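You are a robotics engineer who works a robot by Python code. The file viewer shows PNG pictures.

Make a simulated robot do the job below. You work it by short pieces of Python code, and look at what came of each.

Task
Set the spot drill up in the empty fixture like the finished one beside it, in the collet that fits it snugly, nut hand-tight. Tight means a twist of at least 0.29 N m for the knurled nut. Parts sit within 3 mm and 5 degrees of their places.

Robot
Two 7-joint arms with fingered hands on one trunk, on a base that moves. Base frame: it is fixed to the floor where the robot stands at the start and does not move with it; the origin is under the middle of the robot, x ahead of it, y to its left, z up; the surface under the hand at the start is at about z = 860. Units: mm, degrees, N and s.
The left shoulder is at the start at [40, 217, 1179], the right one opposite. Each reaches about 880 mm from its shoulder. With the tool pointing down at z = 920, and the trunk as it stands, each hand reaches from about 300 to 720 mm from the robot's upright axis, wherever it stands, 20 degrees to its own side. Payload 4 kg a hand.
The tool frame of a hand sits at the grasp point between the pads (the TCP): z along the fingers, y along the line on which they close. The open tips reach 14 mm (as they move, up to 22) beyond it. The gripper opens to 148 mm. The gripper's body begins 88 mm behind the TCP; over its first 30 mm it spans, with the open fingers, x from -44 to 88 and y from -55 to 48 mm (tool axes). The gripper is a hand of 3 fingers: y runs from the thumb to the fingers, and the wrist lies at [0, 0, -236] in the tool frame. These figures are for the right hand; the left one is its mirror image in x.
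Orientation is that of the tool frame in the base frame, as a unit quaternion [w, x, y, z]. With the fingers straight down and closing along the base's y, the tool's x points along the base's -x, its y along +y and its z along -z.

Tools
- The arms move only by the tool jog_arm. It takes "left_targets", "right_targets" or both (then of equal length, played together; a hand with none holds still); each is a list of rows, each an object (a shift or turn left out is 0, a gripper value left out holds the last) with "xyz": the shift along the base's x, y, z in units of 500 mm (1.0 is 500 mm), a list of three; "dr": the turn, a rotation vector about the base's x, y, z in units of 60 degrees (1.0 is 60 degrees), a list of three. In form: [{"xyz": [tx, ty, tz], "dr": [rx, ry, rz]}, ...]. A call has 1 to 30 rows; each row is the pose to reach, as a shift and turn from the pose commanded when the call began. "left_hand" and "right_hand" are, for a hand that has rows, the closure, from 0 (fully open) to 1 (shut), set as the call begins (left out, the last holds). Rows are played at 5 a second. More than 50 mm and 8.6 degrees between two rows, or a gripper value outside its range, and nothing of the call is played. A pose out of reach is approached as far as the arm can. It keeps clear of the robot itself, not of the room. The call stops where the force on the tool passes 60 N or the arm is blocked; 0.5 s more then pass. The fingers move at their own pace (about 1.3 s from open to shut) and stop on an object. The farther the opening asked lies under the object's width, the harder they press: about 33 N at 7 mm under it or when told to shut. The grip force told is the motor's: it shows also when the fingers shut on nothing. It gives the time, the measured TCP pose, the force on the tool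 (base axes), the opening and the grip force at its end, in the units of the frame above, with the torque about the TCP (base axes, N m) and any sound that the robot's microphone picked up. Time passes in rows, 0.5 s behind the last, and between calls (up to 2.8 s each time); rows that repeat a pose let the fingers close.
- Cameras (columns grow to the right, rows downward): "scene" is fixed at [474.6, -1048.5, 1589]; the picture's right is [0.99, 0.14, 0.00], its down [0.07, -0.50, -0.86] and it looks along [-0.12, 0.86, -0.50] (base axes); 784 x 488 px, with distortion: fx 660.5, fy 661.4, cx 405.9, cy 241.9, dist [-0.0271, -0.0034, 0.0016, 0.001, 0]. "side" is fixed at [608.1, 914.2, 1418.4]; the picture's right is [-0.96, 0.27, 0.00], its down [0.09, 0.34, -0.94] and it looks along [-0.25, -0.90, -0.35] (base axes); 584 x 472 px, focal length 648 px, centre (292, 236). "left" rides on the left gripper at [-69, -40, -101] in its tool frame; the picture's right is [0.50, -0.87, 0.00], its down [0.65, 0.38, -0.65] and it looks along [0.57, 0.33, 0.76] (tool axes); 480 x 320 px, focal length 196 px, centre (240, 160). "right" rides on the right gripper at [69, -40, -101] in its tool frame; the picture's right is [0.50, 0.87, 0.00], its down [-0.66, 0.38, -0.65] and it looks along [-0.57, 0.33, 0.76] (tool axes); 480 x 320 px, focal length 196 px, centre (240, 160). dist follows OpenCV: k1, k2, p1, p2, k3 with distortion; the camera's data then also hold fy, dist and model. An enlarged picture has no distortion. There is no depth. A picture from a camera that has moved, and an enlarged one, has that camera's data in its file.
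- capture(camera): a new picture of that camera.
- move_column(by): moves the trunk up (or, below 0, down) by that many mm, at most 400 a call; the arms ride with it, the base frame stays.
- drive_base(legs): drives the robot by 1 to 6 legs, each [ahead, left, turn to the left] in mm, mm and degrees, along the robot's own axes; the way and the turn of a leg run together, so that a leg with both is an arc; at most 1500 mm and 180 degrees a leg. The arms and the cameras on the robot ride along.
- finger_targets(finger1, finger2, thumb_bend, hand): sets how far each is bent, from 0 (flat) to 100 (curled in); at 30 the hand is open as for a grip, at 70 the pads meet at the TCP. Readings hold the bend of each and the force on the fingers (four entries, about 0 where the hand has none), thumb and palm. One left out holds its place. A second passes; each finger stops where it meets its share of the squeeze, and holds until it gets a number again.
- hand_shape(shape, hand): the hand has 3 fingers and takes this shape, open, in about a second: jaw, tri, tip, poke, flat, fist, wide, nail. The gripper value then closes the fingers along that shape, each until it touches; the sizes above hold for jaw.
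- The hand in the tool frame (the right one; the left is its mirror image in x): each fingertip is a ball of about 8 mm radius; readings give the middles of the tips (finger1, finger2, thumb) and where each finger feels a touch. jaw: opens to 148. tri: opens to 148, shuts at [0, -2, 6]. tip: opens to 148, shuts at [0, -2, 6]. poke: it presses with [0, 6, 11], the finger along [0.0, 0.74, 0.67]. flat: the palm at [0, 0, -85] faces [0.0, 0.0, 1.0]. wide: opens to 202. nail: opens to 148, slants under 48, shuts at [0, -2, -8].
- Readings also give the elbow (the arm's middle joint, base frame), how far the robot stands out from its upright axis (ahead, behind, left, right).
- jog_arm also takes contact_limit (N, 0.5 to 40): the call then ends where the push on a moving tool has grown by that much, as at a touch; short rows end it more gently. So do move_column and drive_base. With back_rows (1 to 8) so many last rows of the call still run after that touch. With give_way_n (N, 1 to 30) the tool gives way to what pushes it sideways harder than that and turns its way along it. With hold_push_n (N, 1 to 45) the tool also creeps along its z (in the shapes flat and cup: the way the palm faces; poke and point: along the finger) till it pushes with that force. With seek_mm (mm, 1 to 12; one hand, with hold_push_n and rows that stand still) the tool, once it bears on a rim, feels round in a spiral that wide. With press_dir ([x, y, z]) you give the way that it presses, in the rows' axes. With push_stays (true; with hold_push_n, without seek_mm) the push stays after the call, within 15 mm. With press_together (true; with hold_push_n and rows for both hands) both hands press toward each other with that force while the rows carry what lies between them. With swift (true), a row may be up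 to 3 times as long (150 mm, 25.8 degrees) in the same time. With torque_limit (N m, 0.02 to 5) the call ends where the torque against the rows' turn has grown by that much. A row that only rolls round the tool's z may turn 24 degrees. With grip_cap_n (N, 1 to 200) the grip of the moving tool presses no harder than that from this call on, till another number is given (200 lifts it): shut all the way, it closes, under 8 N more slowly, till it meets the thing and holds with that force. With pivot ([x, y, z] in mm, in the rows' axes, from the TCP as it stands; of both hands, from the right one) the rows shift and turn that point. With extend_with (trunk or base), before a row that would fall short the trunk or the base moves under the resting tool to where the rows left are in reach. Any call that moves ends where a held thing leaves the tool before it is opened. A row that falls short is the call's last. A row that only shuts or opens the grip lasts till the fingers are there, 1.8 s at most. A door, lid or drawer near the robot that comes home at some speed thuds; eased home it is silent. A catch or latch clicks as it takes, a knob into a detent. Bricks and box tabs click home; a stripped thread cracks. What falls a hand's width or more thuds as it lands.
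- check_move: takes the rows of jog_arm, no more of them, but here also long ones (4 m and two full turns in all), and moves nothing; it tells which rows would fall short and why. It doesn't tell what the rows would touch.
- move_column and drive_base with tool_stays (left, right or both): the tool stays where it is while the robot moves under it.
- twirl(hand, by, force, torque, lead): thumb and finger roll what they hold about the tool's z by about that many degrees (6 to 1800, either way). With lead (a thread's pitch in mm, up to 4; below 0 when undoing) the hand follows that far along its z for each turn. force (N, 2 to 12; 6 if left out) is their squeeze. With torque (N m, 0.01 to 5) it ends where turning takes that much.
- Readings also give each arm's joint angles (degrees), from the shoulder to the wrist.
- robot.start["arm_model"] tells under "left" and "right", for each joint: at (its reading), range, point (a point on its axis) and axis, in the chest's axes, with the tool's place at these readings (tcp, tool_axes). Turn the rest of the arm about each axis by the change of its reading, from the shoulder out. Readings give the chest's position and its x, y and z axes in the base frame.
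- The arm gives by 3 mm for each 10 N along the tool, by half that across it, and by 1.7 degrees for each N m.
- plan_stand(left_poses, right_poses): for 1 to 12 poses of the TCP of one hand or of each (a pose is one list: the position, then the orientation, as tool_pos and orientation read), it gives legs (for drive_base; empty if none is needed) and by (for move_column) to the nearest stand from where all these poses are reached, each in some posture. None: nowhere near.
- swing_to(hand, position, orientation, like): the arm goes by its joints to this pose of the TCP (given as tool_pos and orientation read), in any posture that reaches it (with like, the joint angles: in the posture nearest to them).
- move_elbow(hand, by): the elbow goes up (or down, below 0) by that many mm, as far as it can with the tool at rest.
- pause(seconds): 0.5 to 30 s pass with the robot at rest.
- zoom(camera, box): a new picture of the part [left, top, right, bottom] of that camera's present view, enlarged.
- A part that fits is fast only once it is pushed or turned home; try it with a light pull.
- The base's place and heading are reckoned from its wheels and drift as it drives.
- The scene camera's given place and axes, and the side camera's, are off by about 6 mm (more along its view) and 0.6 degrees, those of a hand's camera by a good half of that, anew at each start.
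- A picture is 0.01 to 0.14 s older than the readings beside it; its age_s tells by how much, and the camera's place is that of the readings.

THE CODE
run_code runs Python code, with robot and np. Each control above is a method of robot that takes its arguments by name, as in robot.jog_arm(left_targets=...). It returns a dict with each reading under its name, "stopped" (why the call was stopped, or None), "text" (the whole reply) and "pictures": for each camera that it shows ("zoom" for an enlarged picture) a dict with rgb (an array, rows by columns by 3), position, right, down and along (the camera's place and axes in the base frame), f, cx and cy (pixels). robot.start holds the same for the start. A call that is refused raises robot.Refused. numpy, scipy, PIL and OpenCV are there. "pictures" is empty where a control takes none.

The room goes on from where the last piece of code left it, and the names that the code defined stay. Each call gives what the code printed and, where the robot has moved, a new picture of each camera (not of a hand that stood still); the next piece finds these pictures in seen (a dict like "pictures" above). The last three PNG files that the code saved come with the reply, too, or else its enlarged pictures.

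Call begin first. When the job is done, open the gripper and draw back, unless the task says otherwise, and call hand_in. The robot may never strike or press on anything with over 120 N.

Request:
begin()

```text
The code runs in /workdir/runs/start0.
time: 0.0
left_tool_pos: [506.7, 24.5, 1126.1]
left_orientation: [-0.001, 0.001, 1.0, 0.001]
left_force: [-0.3, -0.2, -0.1]
left_ft_torque: [0.0, -0.04, 0.0]
left_opening: 148.0
left_grasp_force: 0.0
left_shape: jaw
left_bend: [30.0, 30.0, 30.0]
left_finger forces: [0.0, 0.1, 0.1, 0.0, 0.0, 0.1]
left_fingertips: [[-71.1, 41.1, 5.9], [70.6, 41.6, 5.5], [-0.3, -82.4, 4.9]]
left_joint angles: [114.3, 12.9, -94.3, 80.5, -106.1, 116.8, -61.3]
left_elbow: [372.1, 268.4, 1326.2]
right_tool_pos: [375.7, -253.8, 1211.7]
right_orientation: [0.0, 0.001, 1.0, 0.0]
right_force: [0.0, 0.2, -0.8]
right_ft_torque: [-0.01, 0.0, 0.03]
right_opening: 148.1
right_grasp_force: 0.1
right_shape: jaw
right_bend: [30.0, 30.0, 30.0]
right_finger forces: [0.0, 0.0, 0.0, 0.0, 0.0, 0.1]
right_fingertips: [[70.8, 40.6, 5.7], [-70.7, 40.9, 5.2], [-0.1, -81.7, 5.6]]
right_joint angles: [-16.5, 142.5, 37.8, 109.1, -70.5, 99.5, 101.2]
right_elbow: [150.4, -423.7, 1460.7]
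trunk travel left (down, up): [-350.0, 156.0]
robot x, y, heading: [-3.9, 3.5, 0.0]
stands out: [601.0, 276.0, 334.0, 505.0]
chest position: [4.7, -1.3, 1178.1]
chest axes: [[1.0, 0.0, -0.0041], [0.0, 1.0, 0.001], [0.0041, -0.001, 1.0]]
at 0 s; pictures: scene, right, left, side
```

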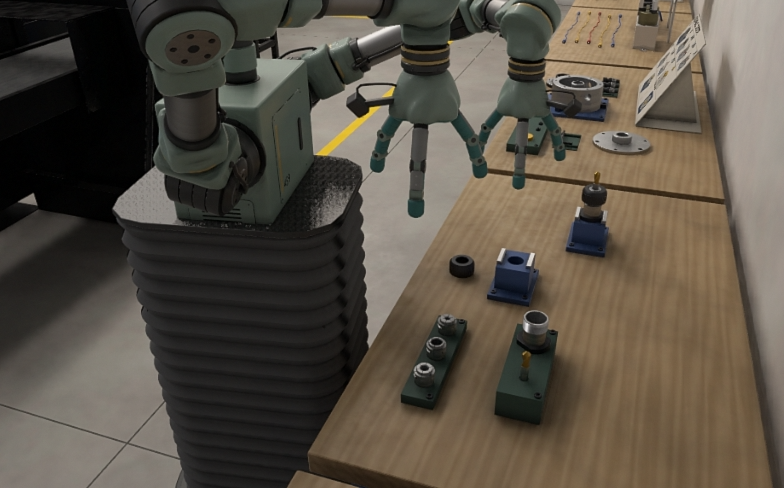

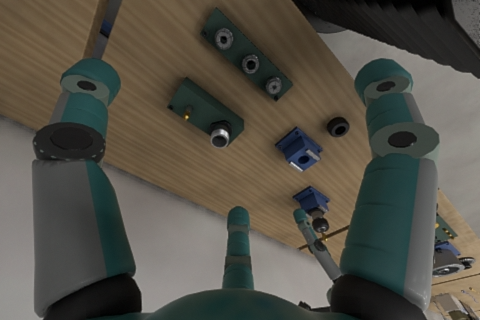

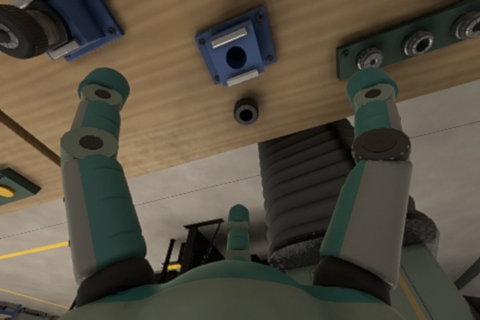

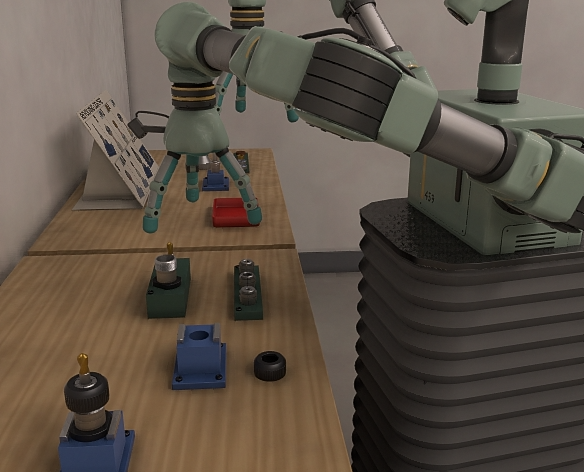

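```python
from PIL import Image
import json
print(robot.start.keys())
print(robot.start['arm_model'])
def sv(p,name):
    Image.fromarray(np.asarray(p['rgb']).astype(np.uint8)).save(name)
r=robot.zoom(camera='scene',box=[380,290,580,430]); print(r['pictures'].keys(), {k:v for k,v in r['pictures']['zoom'].items() if k!='rgb'}, r['pictures']['zoom']['rgb'].shape)
z1=r['pictures']['zoom'];sv(z1,'a.png')
r=robot.zoom(camera='scene',box=[430,160,630,320]); z2=r['pictures']['zoom'];sv(z2,'b.png')
r=robot.zoom(camera='side',box=[40,330,200,472]); z3=r['pictures']['zoom'];sv(z3,'c.png')
```

```text
dict_keys(['stopped', 'text', 'time', 'left_tool_pos', 'left_orientation', 'left_force', 'left_ft_torque', 'left_opening', 'left_grasp_force', 'left_shape', 'left_bend', 'left_finger forces', 'left_fingertips', 'left_joint angles', 'left_elbow', 'right_tool_pos', 'right_orientation', 'right_force', 'right_ft_torque', 'right_opening', 'right_grasp_force', 'right_shape', 'right_bend', 'right_finger forces', 'right_fingertips', 'right_joint angles', 'right_elbow', 'trunk travel left (down, up)', 'robot x, y, heading', 'stands out', 'chest position', 'chest axes', 'pictures', 'arm_model'])
{'left': {'at': [114.28, 12.94, -94.3, 80.54, -106.13, 116.78, -61.34], 'range': [[-66.0, 170.0], [-23.0, 147.0], [-147.0, 147.0], [2.0, 144.0], [-164.0, 164.0], [-164.0, 164.0], [-172.0, 172.0]], 'point': [[35.2, 147.6, 0.8], [35.2, 217.8, 0.7], [132.3, 242.3, 45.0], [366.1, 270.5, 149.1], [424.7, 200.0, 169.1], [495.9, 25.9, 186.4], [496.3, 25.8, 131.4]], 'axis': [[0.0, -1.0, 0.001], [-0.4149, 0.0009, 0.9099], [-0.8868, -0.2243, -0.4041], [0.3985, 0.0721, -0.9143], [-0.3769, 0.9217, -0.0916], [0.4112, 0.7607, 0.5023], [-0.0074, 0.0012, 1.0]], 'slides': [False, False, False, False, False, False, False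], 'tcp': [497.7, 25.6, -49.3], 'tool_axes': [[-1.0, -0.0005, -0.0074], [-0.0005, 1.0, -0.0012], [0.0074, -0.0012, -1.0]]}, 'right': {'at': [-16.49, 142.55, 37.84, 109.06, -70.49, 99.54, 101.15], 'range': [[-66.0, 170.0], [-23.0, 147.0], [-147.0, 147.0], [2.0, 144.0], [-164.0, 164.0], [-164.0, 164.0], [-172.0, 172.0]], 'point': [[35.2, -145.2, 1.1], [35.2, -215.4, 1.2], [59.5, -281.9, 84.8], [142.3, -422.5, 283.9], [223.1, -376.5, 296.2], [363.4, -252.0, 273.6], [363.8, -252.1, 218.6]], 'axis': [[0.0, -1.0, 0.001], [-0.96, 0.0003, 0.2799], [0.2222, -0.6074, 0.7627], [-0.4545, 0.6276, 0.6321], [0.7427, 0.6587, -0.12], [-0.1613, 0.8497, -0.502], [0.0084, -0.0005, -1.0]], 'slides': [False, False, False, False, False, False, False], 'tcp': [365.3, -252.2, 37.9], 'tool_axes': [[-1.0, 0.0023, -0.0084], [0.0023, 1.0, -0.0005], [0.0084, -0.0005, -1.0]]}}
dict_keys(['zoom']) {'position': array([  474.6, -1048.5,  1589. ]), 'right': array([0.9897, 0.1428, 0.    ]), 'down': array([ 0.0719, -0.4983, -0.864 ]), 'along': array([-0.1234,  0.8552, -0.5034]), 'f': 2300.3, 'cx': 133.2, 'cy': -167.3, 'age_s': 0.032} (488, 784, 3)
at 0 s; pictures: a.png, b.png, c.png
```

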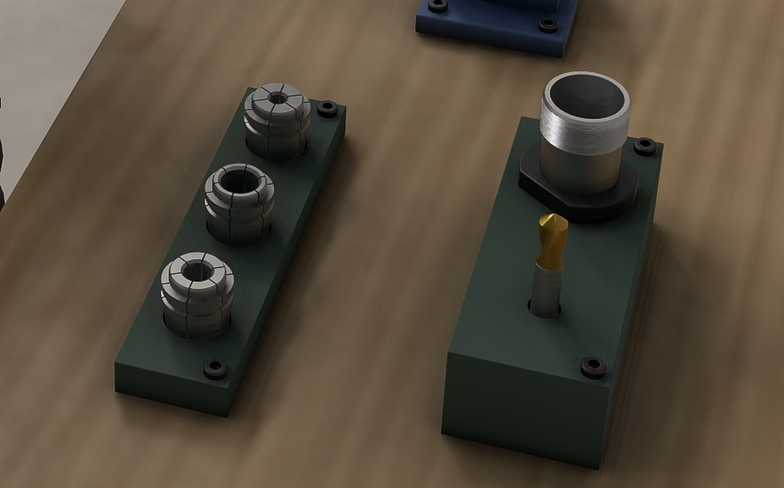

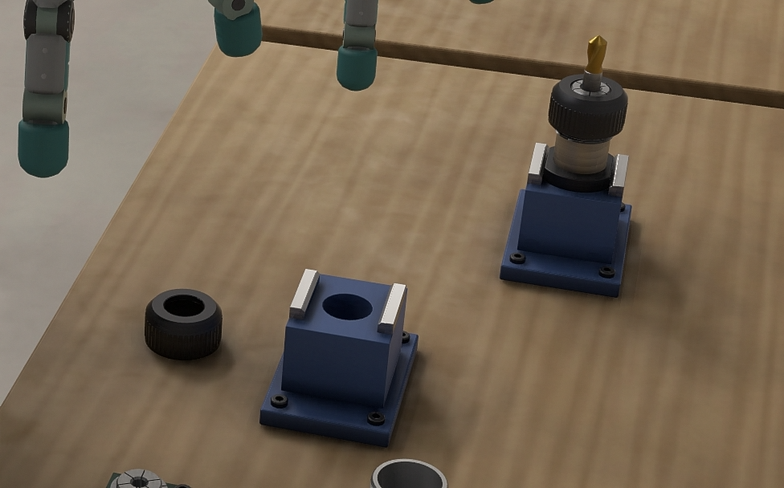

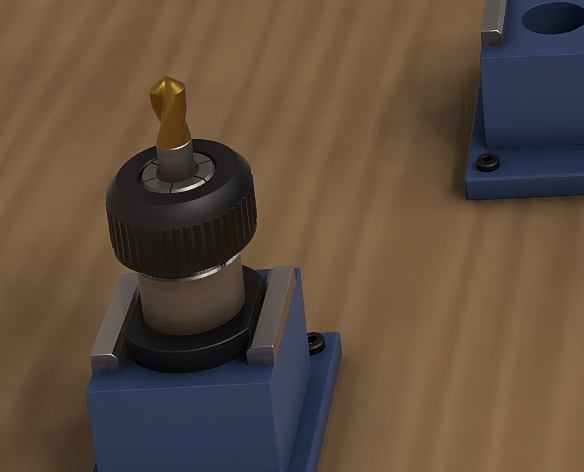

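```python
Z={}
def zm(cam,box,name=None):
    r=robot.zoom(camera=cam,box=box); p=r['pictures']['zoom']
    if name: sv(p,name+'.png'); Z[name]=p
    return p
zm('scene',[390,305,500,400],'s_col')
zm('scene',[480,300,590,425],'s_hold')
zm('side',[130,230,280,330],'d_hold')
```

```text
at 0 s; pictures: s_col.png, s_hold.png, d_hold.png
```

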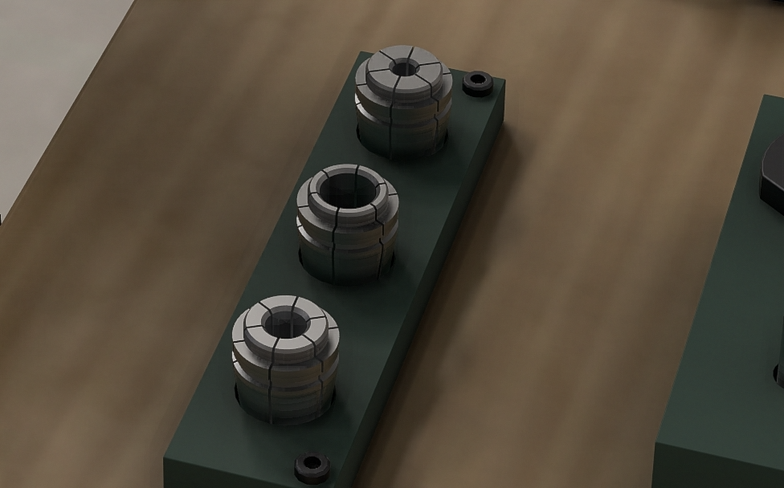

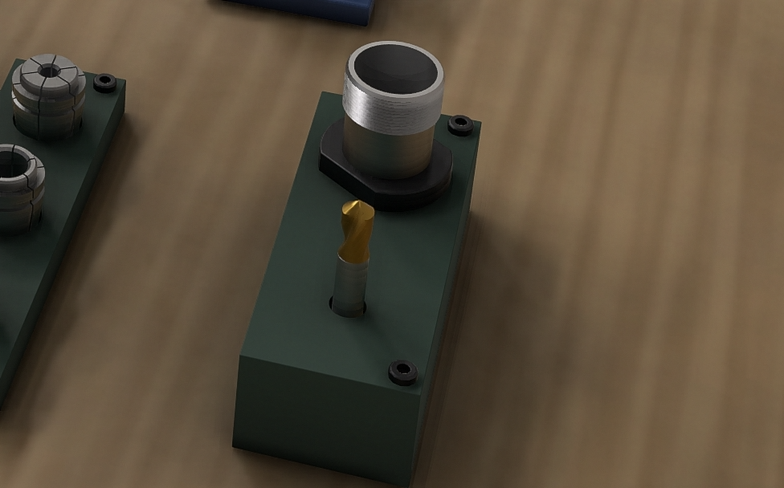

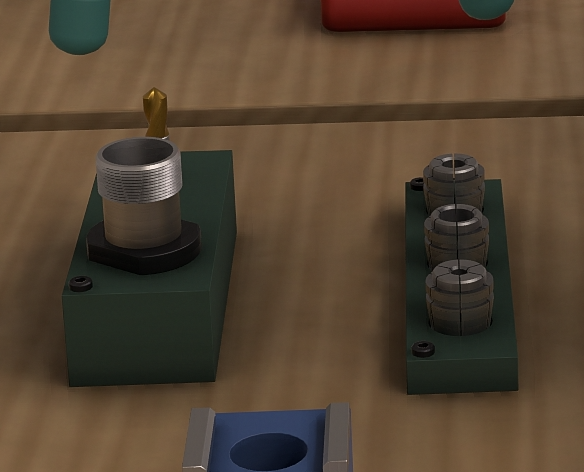

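```python
zm('scene',[435,235,555,315],'s_fix')
zm('scene',[530,165,660,260],'s_fin')
zm('side',[165,310,295,400],'d_fix')
```

```text
at 0 s; pictures: s_fix.png, s_fin.png, d_fix.png
```

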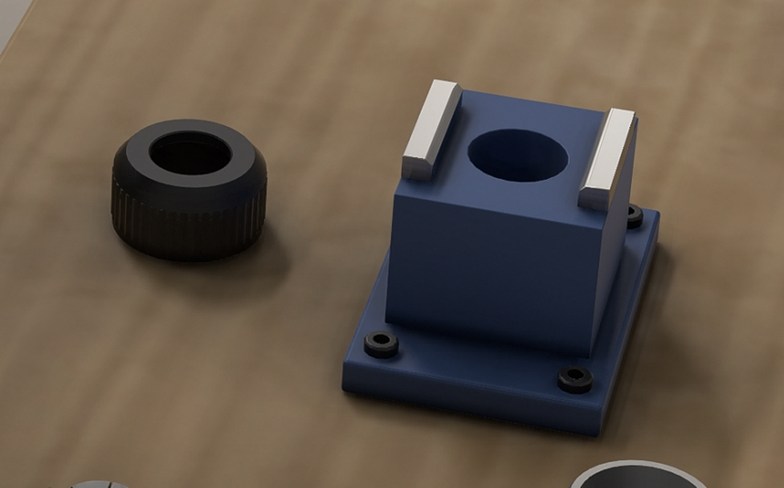

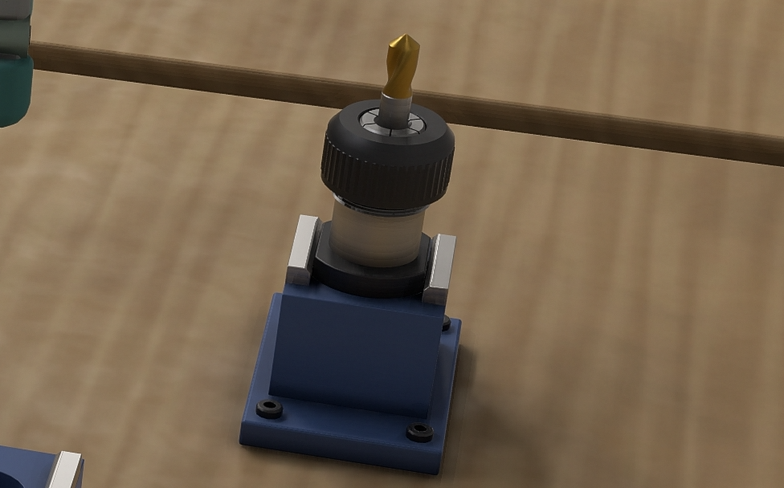

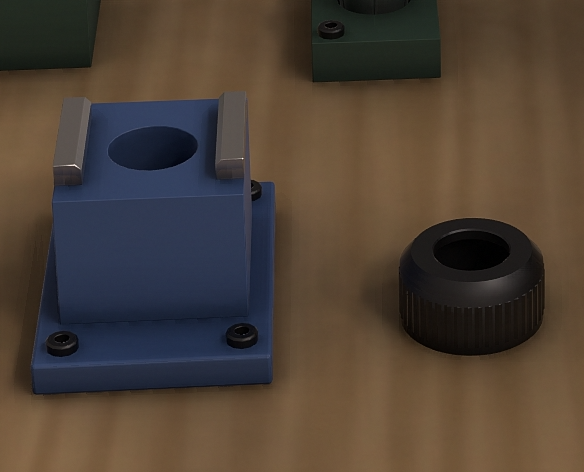

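```python
Z['d_fin']=z3
def ray(p,uv):
    d=np.array(p['along'])+np.array(p['right'])*(uv[0]-p['cx'])/p['f']+np.array(p['down'])*(uv[1]-p['cy'])/p['f']
    return np.array(p['position'],float),d/np.linalg.norm(d)
def tri(*obs):
    A=np.zeros((3,3));b=np.zeros(3);rs=[]
    for p,uv in obs:
        o,d=ray(p,uv);M=np.eye(3)-np.outer(d,d);A+=M;b+=M@o;rs.append((o,M))
    x=np.linalg.solve(A,b)
    return x,[round(float(np.linalg.norm(M@(x-o))),2) for o,M in rs]
def onz(p,uv,z):
    o,d=ray(p,uv);return o+d*(z-o[2])/d[2]
def proj(p,X):
    v=np.array(X,float)-p['position'];w=v@p['along']
    return np.array([p['cx']+p['f']*(v@p['right'])/w,p['cy']+p['f']*(v@p['down'])/w])
def mmpp(p,X): return ((np.array(X)-p['position'])@p['along'])/p['f']
np.set_printoptions(precision=2,suppress=True)
F={'fixhole':(('s_fix',(518,154.5)),('d_fix',(152.5,148))),
'nut':(('s_fix',(190,152)),('d_fix',(471.5,250))),
'hold':(('s_hold',(394.5,68)),('d_hold',(139,152))),
'drill':(('s_hold',(358,200)),('d_hold',(154,88))),
'c1':(('s_col',(405,66)),('d_hold',(459,271))),
'c2':(('s_col',(348,186)),('d_hold',(457,215))),
'c3':(('s_col',(286,321)),('d_hold',(454,163))),
'fintip':(('s_fin',(405,34)),('d_fin',(166,76))),
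'fincol':(('s_fin',(392,121)),('d_fin',(177,172))),
'fixscrew':(('s_fix',(636,211)),('d_fix',(62,340))),
'fixscrew2':(('s_fix',(381,340)),('d_fix',(251,187))),
'colscrew':(('s_col',(477,79)),('d_hold',(423,346))),
'hscrew':(('s_hold',(460,121)),('d_hold',(81,282))),
}
P={}
for k,(a,b) in F.items():
    x,e=tri((Z[a[0]],a[1]),(Z[b[0]],b[1]));P[k]=x
    print(k,x,e,round(mmpp(Z[a[0]],x),4),round(mmpp(Z[b[0]],x),4))
```

```text
fixhole [520.69  36.99 927.97] [8.05, 8.05] 0.3111 0.3385
nut [418.65  78.7  895.23] [6.86, 6.86] 0.3271 0.3383
hold [ 548.2  -193.16  966.02] [8.77, 8.77] 0.4021 0.4647
drill [ 533.05 -276.83  965.01] [8.44, 8.44] 0.3753 0.4963
c1 [ 407.79 -137.74  910.9 ] [7.47, 7.47] 0.3322 0.4665
c2 [ 395.41 -202.1   910.2 ] [7.55, 7.55] 0.3166 0.4908
c3 [ 383.42 -267.77  909.72] [7.69, 7.69] 0.3006 0.5155
fintip [ 676.11  227.85 1034.73] [9.44, 9.44] 0.3976 0.3421
fincol [676.57 228.43 996.52] [9.38, 9.38] 0.4034 0.3481
fixscrew [560.1   77.63 884.72] [9.92, 9.92] 0.3239 0.3278
fixscrew2 [482.16  -4.51 883.22] [8.52, 8.52] 0.3091 0.3601
colscrew [ 430.73 -111.5   888.13] [7.47, 7.47] 0.3414 0.458
hscrew [ 580.62 -161.72  918.23] [8.89, 8.89] 0.4203 0.457
at 0 s; pictures: none, as the robot has not moved
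```

```python
zm('left',[170,0,350,130],'l0_fix')
zm('left',[330,0,480,100],'l0_col')
zm('right',[160,0,310,160],'r0_a')
for k in ['l0_fix','r0_a']: print({a:b for a,b in Z[k].items() if a!='rgb'})
```

```text
{'position': array([ 576.3,  -17. , 1224.1]), 'right': array([-0.5 , -0.87,  0.  ]), 'down': array([-0.65,  0.38,  0.65]), 'along': array([-0.57,  0.33, -0.76]), 'f': 483.2, 'cx': 190.8, 'cy': 393.8, 'age_s': 0.021}
{'position': array([ 307.6, -293.2, 1314. ]), 'right': array([-0.5 ,  0.87,  0.  ]), 'down': array([0.66, 0.37, 0.65]), 'along': array([ 0.57,  0.33, -0.76]), 'f': 392.6, 'cx': 250.0, 'cy': 320.0, 'age_s': 0.022}
at 0 s; pictures: l0_fix.png, l0_col.png, r0_a.png
```

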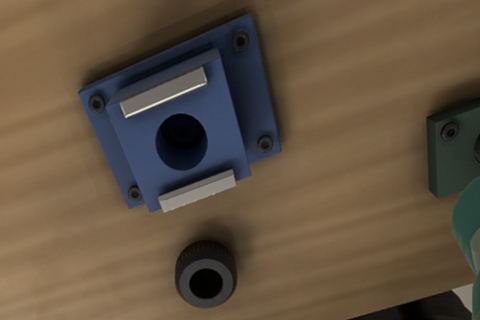

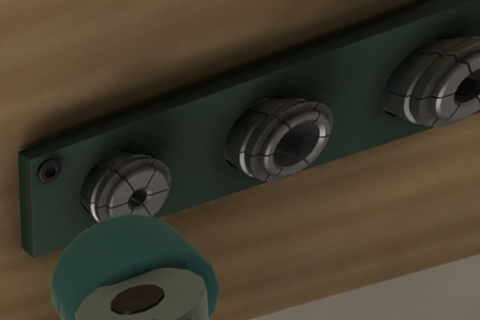

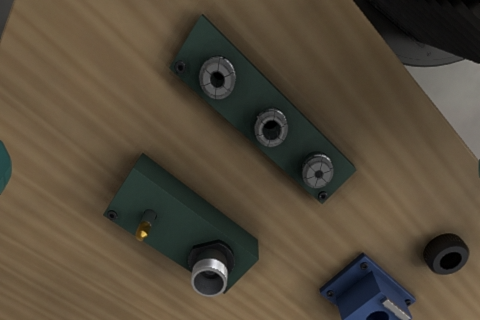

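```python
from scipy.spatial.transform import Rotation as Rot
np.set_printoptions(precision=3,suppress=True)
S=dict(robot.start)
def upd(r):
    for k,v in r.items():
        if k not in('pictures',): S[k]=v
    return r
def q2R(q): return Rot.from_quat([q[1],q[2],q[3],q[0]])
def R2q(R):
    q=R.as_quat();return [q[3],q[0],q[1],q[2]]
def pose(h): return np.array(S[h+'_tool_pos'],float),q2R(S[h+'_orientation'])
DOWN=q2R([0,0,1,0])
def Rdown(yaw): return Rot.from_euler('z',yaw,degrees=True)*DOWN
def yaw_of(h):
    return (pose(h)[1]*DOWN.inv()).as_rotvec(degrees=True)
def rows_for(d,rv,step=30,astep=7,hold=0,n=None):
    d=np.array(d,float);rv=np.array(rv,float)
    if n is None: n=int(max(1,np.ceil(np.linalg.norm(d)/step),np.ceil(np.linalg.norm(rv)/astep)))
    rows=[{'xyz':list(map(float,d*(i+1)/n/500)),'dr':list(map(float,rv*(i+1)/n/60))} for i in range(n)]
    return rows+[rows[-1]]*hold
def show(h,r=None):
    print(h,'pos',S[h+'_tool_pos'],'rot',yaw_of(h).round(2),'F',S[h+'_force'],'T',S[h+'_ft_torque'],'open',S[h+'_opening'],'grip',S[h+'_grasp_force'],'stopped:',S.get('stopped'))
def jog(h,d=(0,0,0),rv=(0,0,0),step=30,astep=7,hold=0,grip=None,n=None,quiet=False,**kw):
    a={h+'_targets':rows_for(d,rv,step,astep,hold,n)}
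    if grip is not None: a[h+'_hand']=grip
    r=upd(robot.jog_arm(**a,**kw))
    if not quiet: show(h)
    return r
def delta(h,p=None,R=None):
    p0,R0=pose(h)
    d=np.zeros(3) if p is None else np.array(p,float)-p0
    rv=np.zeros(3) if R is None else (R*R0.inv()).as_rotvec(degrees=True)
    return d,rv
def goto(h,p=None,R=None,**kw):
    d,rv=delta(h,p,R);return jog(h,d,rv,**kw)
def chk(h,p=None,R=None):
    d,rv=delta(h,p,R)
    r=robot.check_move(**{h+'_targets':rows_for(d,rv,40,8)});print(r['text']);return r
chk('left',[440,280,1170],Rdown(0))
chk('right',[400,-230,1060],Rdown(0))
```

```text
every row is in reach
left fingertips at the last pose, as now bent (base frame): [[510.0, 321.0, 1164.0], [368.0, 321.0, 1163.0], [439.0, 198.0, 1164.0]]
every row is in reach
right fingertips at the last pose, as now bent (base frame): [[327.0, -189.0, 1056.0], [469.0, -189.0, 1056.0], [398.0, -312.0, 1056.0]]
at 0 s; pictures: scene, side
```

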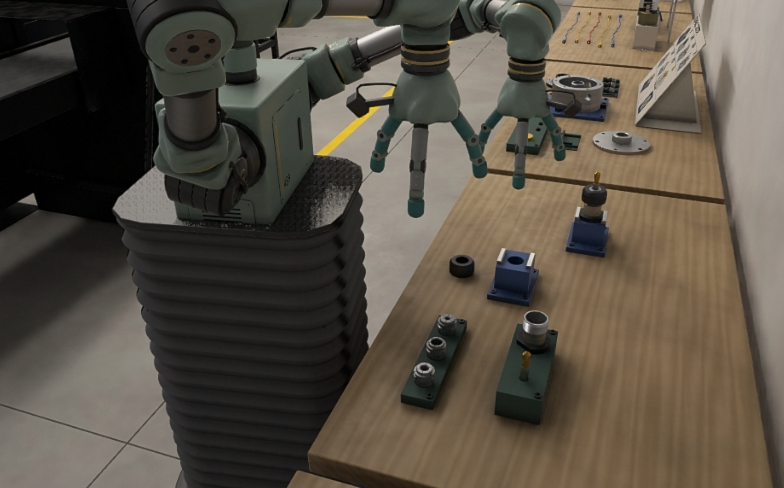

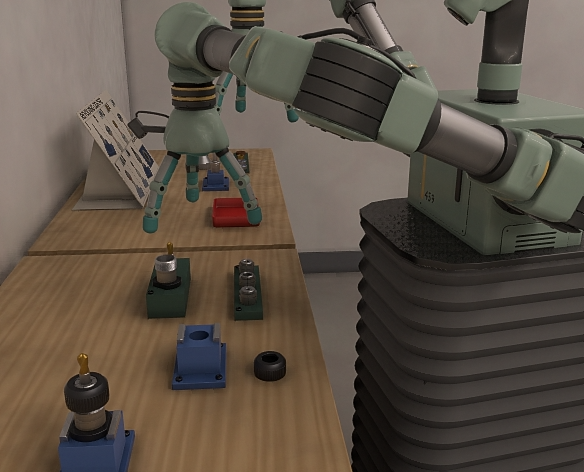

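```python
goto('left',[400,330,1200],Rdown(0),step=40)
goto('right',[420,-220,1060],Rdown(0),step=40)
print(S['text'])
```

```text
left pos [397.4, 329.6, 1199.2] rot [ 0.    0.11 -0.11] F [0.7, 0.6, 0.6] T [-0.04, -0.01, 0.0] open 148.0 grip 0.0 stopped: None
right pos [420.1, -219.6, 1059.4] rot [ 0.    0.11 -0.11] F [0.3, 0.2, -0.6] T [-0.01, 0.0, 0.0] open 148.1 grip 0.0 stopped: None
time: 5.5
left_tool_pos: [397.4, 329.6, 1199.2]
left_orientation: [-0.001, 0.001, 1.0, 0.0]
left_force: [0.4, 0.7, -0.3]
left_ft_torque: [0.01, -0.02, 0.03]
left_opening: 148.0
left_grasp_force: 0.0
left_shape: jaw
left_bend: [30.0, 30.0, 30.0]
left_finger forces: [0.0, 0.1, 0.1, 0.0, 0.1, 0.1]
left_fingertips: [[-71.1, 41.1, 5.9], [70.6, 41.6, 5.5], [-0.3, -82.4, 4.9]]
left_joint angles: [139.3, 56.4, -108.5, 103.4, -109.0, 134.9, -93.1]
left_elbow: [197.4, 504.5, 1345.4]
right_tool_pos: [420.1, -219.6, 1059.4]
right_orientation: [-0.001, 0.001, 1.0, 0.0]
right_force: [0.3, 0.2, -0.6]
right_ft_torque: [-0.01, 0.0, 0.0]
right_opening: 148.1
right_grasp_force: 0.0
right_shape: jaw
right_bend: [30.0, 30.0, 30.0]
right_finger forces: [0.0, 0.1, 0.1, 0.1, 0.1, 0.0]
right_fingertips: [[70.8, 40.6, 5.7], [-70.7, 40.9, 5.2], [-0.1, -81.7, 5.6]]
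right_joint angles: [-42.3, 140.5, 47.1, 117.2, -84.0, 81.3, 125.3]
right_elbow: [254.3, -432.7, 1386.1]
right joints allow a turn about the tool's z of: [50.0, -290.0]
trunk travel left (down, up): [-350.0, 156.0]
robot x, y, heading: [-3.9, 3.5, 0.0]
stands out: [502.0, 276.0, 580.0, 509.0]
chest position: [3.1, 0.4, 1178.9]
chest axes: [[1.0, 0.0, -0.0037], [0.0, 1.0, -0.0005], [0.0037, 0.0005, 1.0]]
at 6 s; pictures: scene, right, left, side
```

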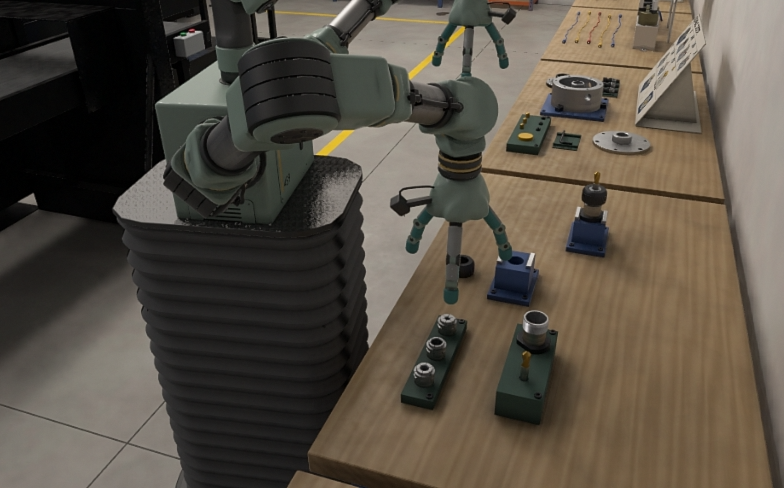

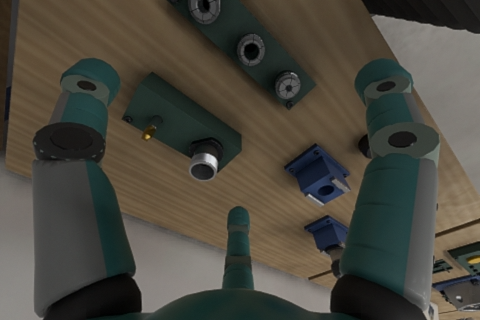

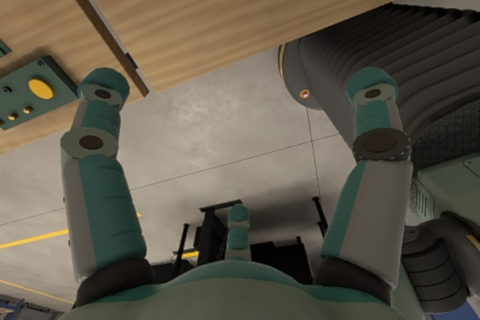

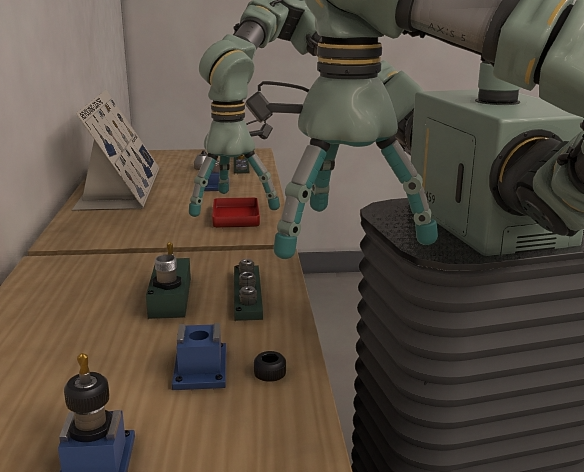

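```python
from PIL import ImageDraw
import cv2
SZ={'scene':(784,488),'side':(584,472),'left':(480,320),'right':(480,320)}
def base_cam(cam):
    return robot.capture(camera=cam)['pictures'][cam]
def zat(cam,X,name,k=6,base=None):
    if base is None: base=base_cam(cam)
    W,H=SZ[cam];u,v=proj(base,X);w,h=W/k,H/k
    l=min(max(u-w/2,0),W-w);t=min(max(v-h/2,0),H-h)
    r=robot.zoom(camera=cam,box=[int(round(l)),int(round(t)),int(round(l+w)),int(round(t+h))])
    p=dict(r['pictures']['zoom']);p['cam']=cam
    if cam in('left','right'): p['tp'],p['tR']=pose(cam)
    Z[name]=p;return p
def mont(names,fn,cols=2,scale=1):
    ims=[Image.fromarray(np.asarray(Z[n]['rgb']).astype(np.uint8)) for n in names]
    if scale!=1: ims=[i.resize((int(i.width*scale),int(i.height*scale)),Image.BICUBIC) for i in ims]
    w=max(i.width for i in ims);h=max(i.height for i in ims)
    M=Image.new('RGB',(w*cols,h*((len(ims)+cols-1)//cols)))
    for i,(im,n) in enumerate(zip(ims,names)):
        ImageDraw.Draw(im).text((3,3),n,fill=(255,255,0));M.paste(im,((i%cols)*w,(i//cols)*h))
    M.save(fn)
b=base_cam('right')
for k in ['c1','c2','c3','drill','hold','fixhole']:
    zat('right',P[k]-[0,0,5],'r1_'+k,base=b)
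mont(['r1_c1','r1_c2','r1_c3','r1_drill','r1_hold','r1_fixhole'],'m.png')
```

```text
at 6 s; pictures: m.png
```

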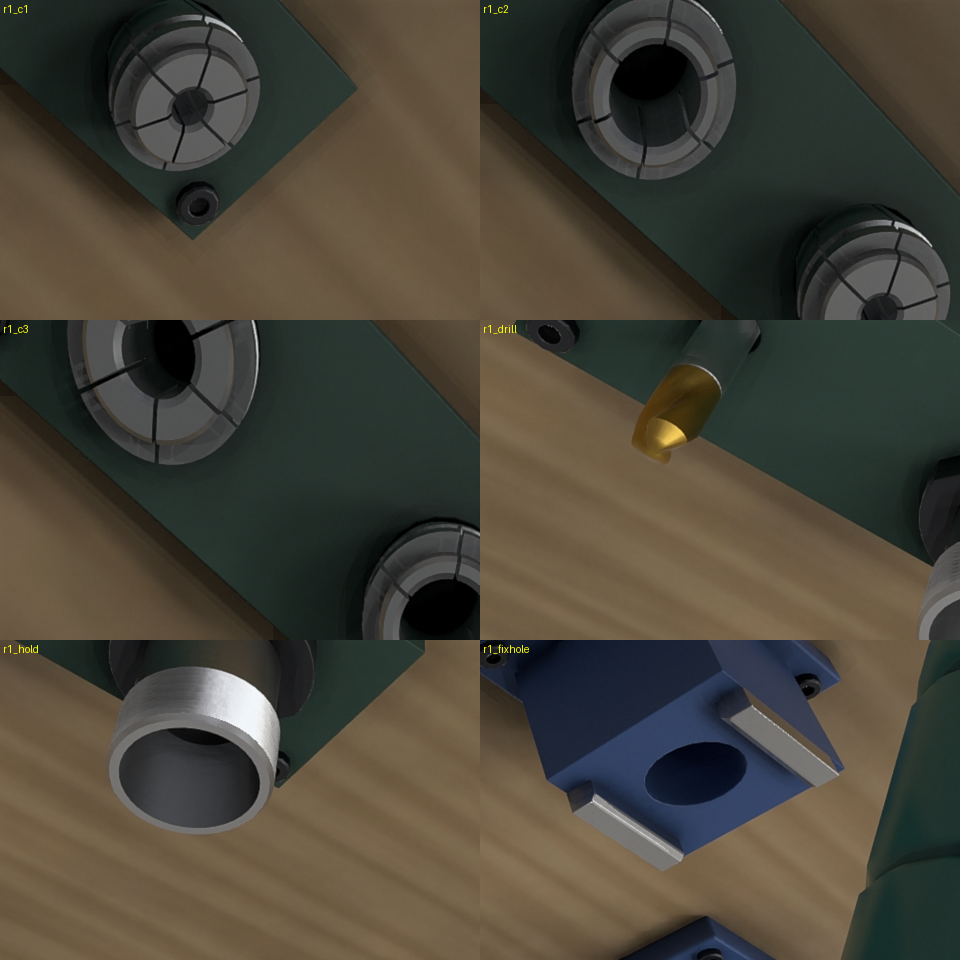

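```python
for n,h in (('r0_a','right'),('l0_fix','left'),('l0_col','left')):
    Z[n]=dict(Z[n]);Z[n]['cam']=h;Z[n]['tp']=np.array(robot.start[h+'_tool_pos']);Z[n]['tR']=q2R(robot.start[h+'_orientation'])
for n in Z:
    if n.startswith('s_'): Z[n]=dict(Z[n]);Z[n]['cam']='scene'
    if n.startswith('d_'): Z[n]=dict(Z[n]);Z[n]['cam']='side'
OBS={k:list(v) for k,v in F.items()}
def add(k,n,uv): OBS.setdefault(k,[]).append((n,uv))
add('c1','r1_c1',(190,106));add('colscrew','r1_c1',(199,206));add('c2','r1_c2',(173,97));add('drill','r1_drill',(186,130));add('hold','r1_hold',(191,134));add('fixhole','r1_fixhole',(216,133))
for k,uv in dict(c3=(217,80),c2=(271,128),c1=(318,174),colscrew=(322,196),drill=(141,236),hold=(209,281),nut=(450,261)).items(): add(k,'r0_a',uv)
for k,uv in dict(fixhole=(181.5,142),nut=(206,283),fixscrew=(96,102),fixscrew2=(265,144),colscrew=(450,130)).items(): add(k,'l0_fix',uv)
from scipy.optimize import least_squares
CAMS=['scene','side','left','right']
CAL={c:np.zeros(6) for c in CAMS}
def cal(p,C=None):
    C=CAL if C is None else C
    c=C[p['cam']];M=np.array([p['right'],p['down'],p['along']],float).T
    U,_,Vt=np.linalg.svd(M);M=U@Vt
    pos=np.array(p['position'],float)+M@c[:3]
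    M2=M@Rot.from_rotvec(c[3:],degrees=True).as_matrix()
    q=dict(p);q.update(position=pos,right=M2[:,0],down=M2[:,1],along=M2[:,2]);return q
def bundle(verbose=True):
    ks=list(OBS)
    for k in ks:
        if k not in P: P[k]=tri(*[(cal(Z[n]),uv) for n,uv in OBS[k]])[0]
    names=set(n for k in ks for n,_ in OBS[k])
    def res(x,det=False):
        C={c:x[6*i:6*i+6] for i,c in enumerate(CAMS)};r=[];D=[]
        cz={n:cal(Z[n],C) for n in names}
        for j,k in enumerate(ks):
            X=x[24+3*j:27+3*j]
            for n,uv in OBS[k]:
                p=cz[n];e=(proj(p,X)-uv)*mmpp(p,X);s=np.hypot(1.0*mmpp(p,X),0.4 if p['cam'] in('left','right') else 0.1)
                r+=list(e/s);D.append((k,n,e))
        for c in CAMS:
            s=(3,0.35) if c in('left','right') else (6,0.6)
            r+=list(C[c][:3]/s[0])+list(C[c][3:]/s[1])
        return D if det else np.array(r)
    x0=np.concatenate([CAL[c] for c in CAMS]+[P[k] for k in ks])
    s=least_squares(res,x0,loss='soft_l1',f_scale=2)
    cov=np.linalg.inv(s.jac.T@s.jac);sd=np.sqrt(np.diag(cov))
    for i,c in enumerate(CAMS): CAL[c]=s.x[6*i:6*i+6];print(c,CAL[c],sd[6*i:6*i+6])
    for j,k in enumerate(ks): P[k]=s.x[24+3*j:27+3*j];print(k,P[k].round(1),sd[24+3*j:27+3*j].round(1))
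    D=res(s.x,True);print('rms',np.sqrt(np.mean([e@e for _,_,e in D])))
    for k,n,e in D:
        if np.linalg.norm(e)>1.0: print('  ',k,n,e)
bundle()
```

```text
scene [-3.64   6.82  -0.845 -0.302 -0.436 -0.017] [4.527 4.175 4.375 0.183 0.209 0.265]
side [ 1.515 -1.225  1.051 -0.208 -0.411 -0.091] [4.448 4.544 4.551 0.221 0.201 0.321]
left [-0.405  2.003 -4.355 -0.051 -0.059  0.035] [2.323 2.457 2.604 0.3   0.282 0.249]
right [ 1.114 -1.325  3.2   -0.068  0.128  0.003] [2.293 2.357 2.427 0.153 0.154 0.192]
fixhole [516.6  24.  918.5] [2.4 2.3 2.7]
nut [413.6  63.8 885.2] [2.5 2.4 2.8]
hold [ 546.1 -204.8  958. ] [2.4 2.3 2.7]
drill [ 531.5 -286.9  956.8] [2.4 2.3 2.8]
c1 [ 404.3 -152.4  902.4] [2.4 2.3 2.8]
c2 [ 392.6 -217.3  902.4] [2.4 2.3 2.9]
c3 [ 381.2 -281.9  902. ] [2.5 2.4 3. ]
fintip [ 671.8  218.1 1024.9] [2.6 3.  2.7]
fincol [672.3 219.  986.3] [2.6 2.9 2.8]
fixscrew [555.6  65.7 874.4] [2.5 2.4 2.8]
fixscrew2 [478.3 -17.8 873.6] [2.5 2.3 2.8]
colscrew [ 427.4 -125.2  879.3] [2.4 2.3 2.8]
hscrew [ 578.4 -172.   909.5] [2.4 2.4 2.8]
rms 0.6692256957470196
   nut r0_a [-0.047 -1.73 ]
   drill r0_a [1.118 1.271]
   c2 r0_a [0.149 2.136]
   fixscrew s_fix [-1.646  0.015]
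at 6 s; pictures: none, as the robot has not moved
```

```python
goto('right',[500,-240,1050],Rdown(120),step=30,astep=8)
b=cal(dict(base_cam('right'),cam='right'))
ks=['c1','c2','c3','colscrew','hold','hscrew']
for k in ks: zat('right',P[k],'r2_'+k,base=b); print(k,proj(cal(Z['r2_'+k]),P[k]))
mont(['r2_'+k for k in ks],'m.png')
```

```text
right pos [498.9, -240.8, 1050.8] rot [  0.14  -0.   120.1 ] F [-0.6, -0.5, -0.4] T [-0.01, 0.02, 0.02] open 148.1 grip 0.0 stopped: None
c1 [242.923 160.647]
c2 [241.404 160.68 ]
c3 [242.882 159.155]
colscrew [237.633 160.617]
hold [239.984 159.402]
hscrew [237.84  161.782]
at 10 s; pictures: scene, right, side, m.png
```

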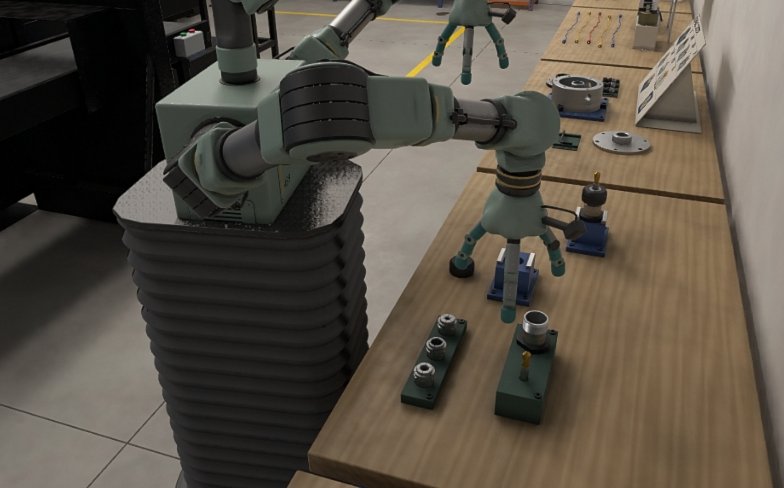

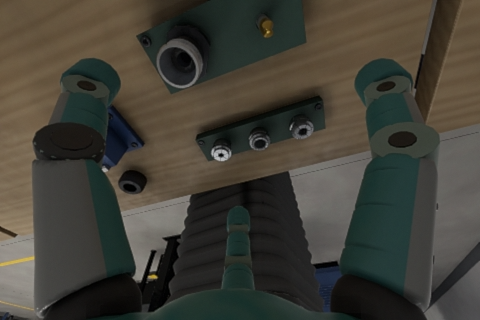

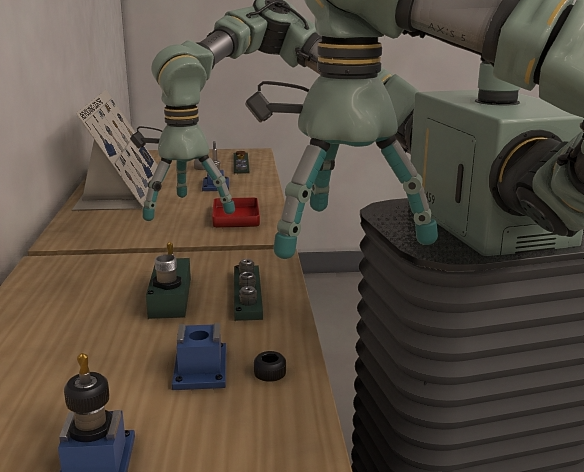

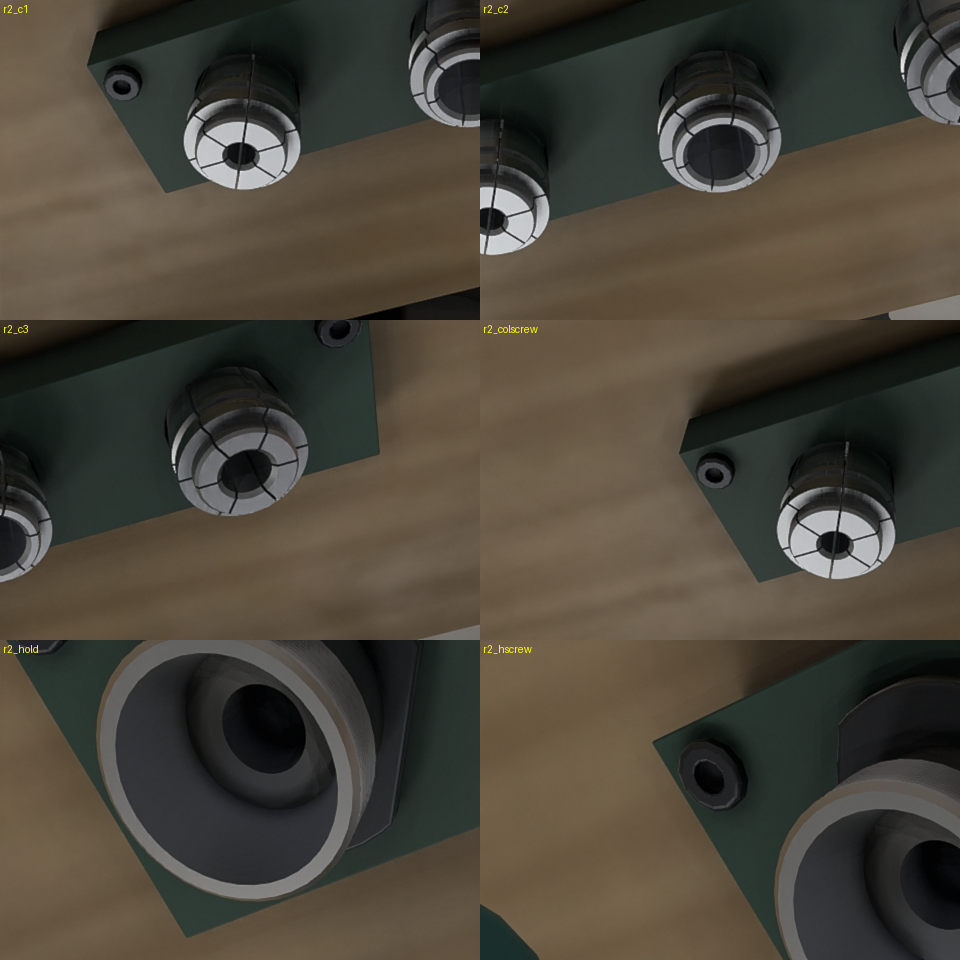

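```python
add('c1','r2_c1',(240.5,156.5));add('c2','r2_c2',(240.5,155));add('c3','r2_c3',(245.5,153));add('colscrew','r2_colscrew',(234.5,154));add('hold','r2_hold',(227,128));add('hscrew','r2_hscrew',(229,136))
zat('right',P['drill']-[0,0,15],'r2_drill',base=b);zat('right',P['hold']-[0,0,25],'r2_hold2',k=3,base=b);zat('right',P['nut'],'r2_nut',base=b)
goto('right',[470,-140,1050],Rdown(225),step=30,astep=8)
b=cal(dict(base_cam('right'),cam='right'))
ks=['c1','c2','c3','hold','drill']
for k in ks: zat('right',P[k],'r3_'+k,base=b); print(k,proj(cal(Z['r3_'+k]),P[k]))
mont(['r3_'+k for k in ks],'m.png')
mont(['r2_drill','r2_hold2','r2_nut'],'m2.png')
```

```text
right pos [469.5, -145.2, 1051.6] rot [  -0.15    0.44 -138.78] F [0.5, 0.0, -0.8] T [0.0, -0.01, -0.01] open 148.1 grip 0.0 stopped: None
c1 [237.586 159.079]
c2 [242.643 158.667]
c3 [241.209 161.764]
hold [242.833 159.756]
drill [241.673 161.271]
at 13 s; pictures: scene, right, side, m.png, m2.png
```

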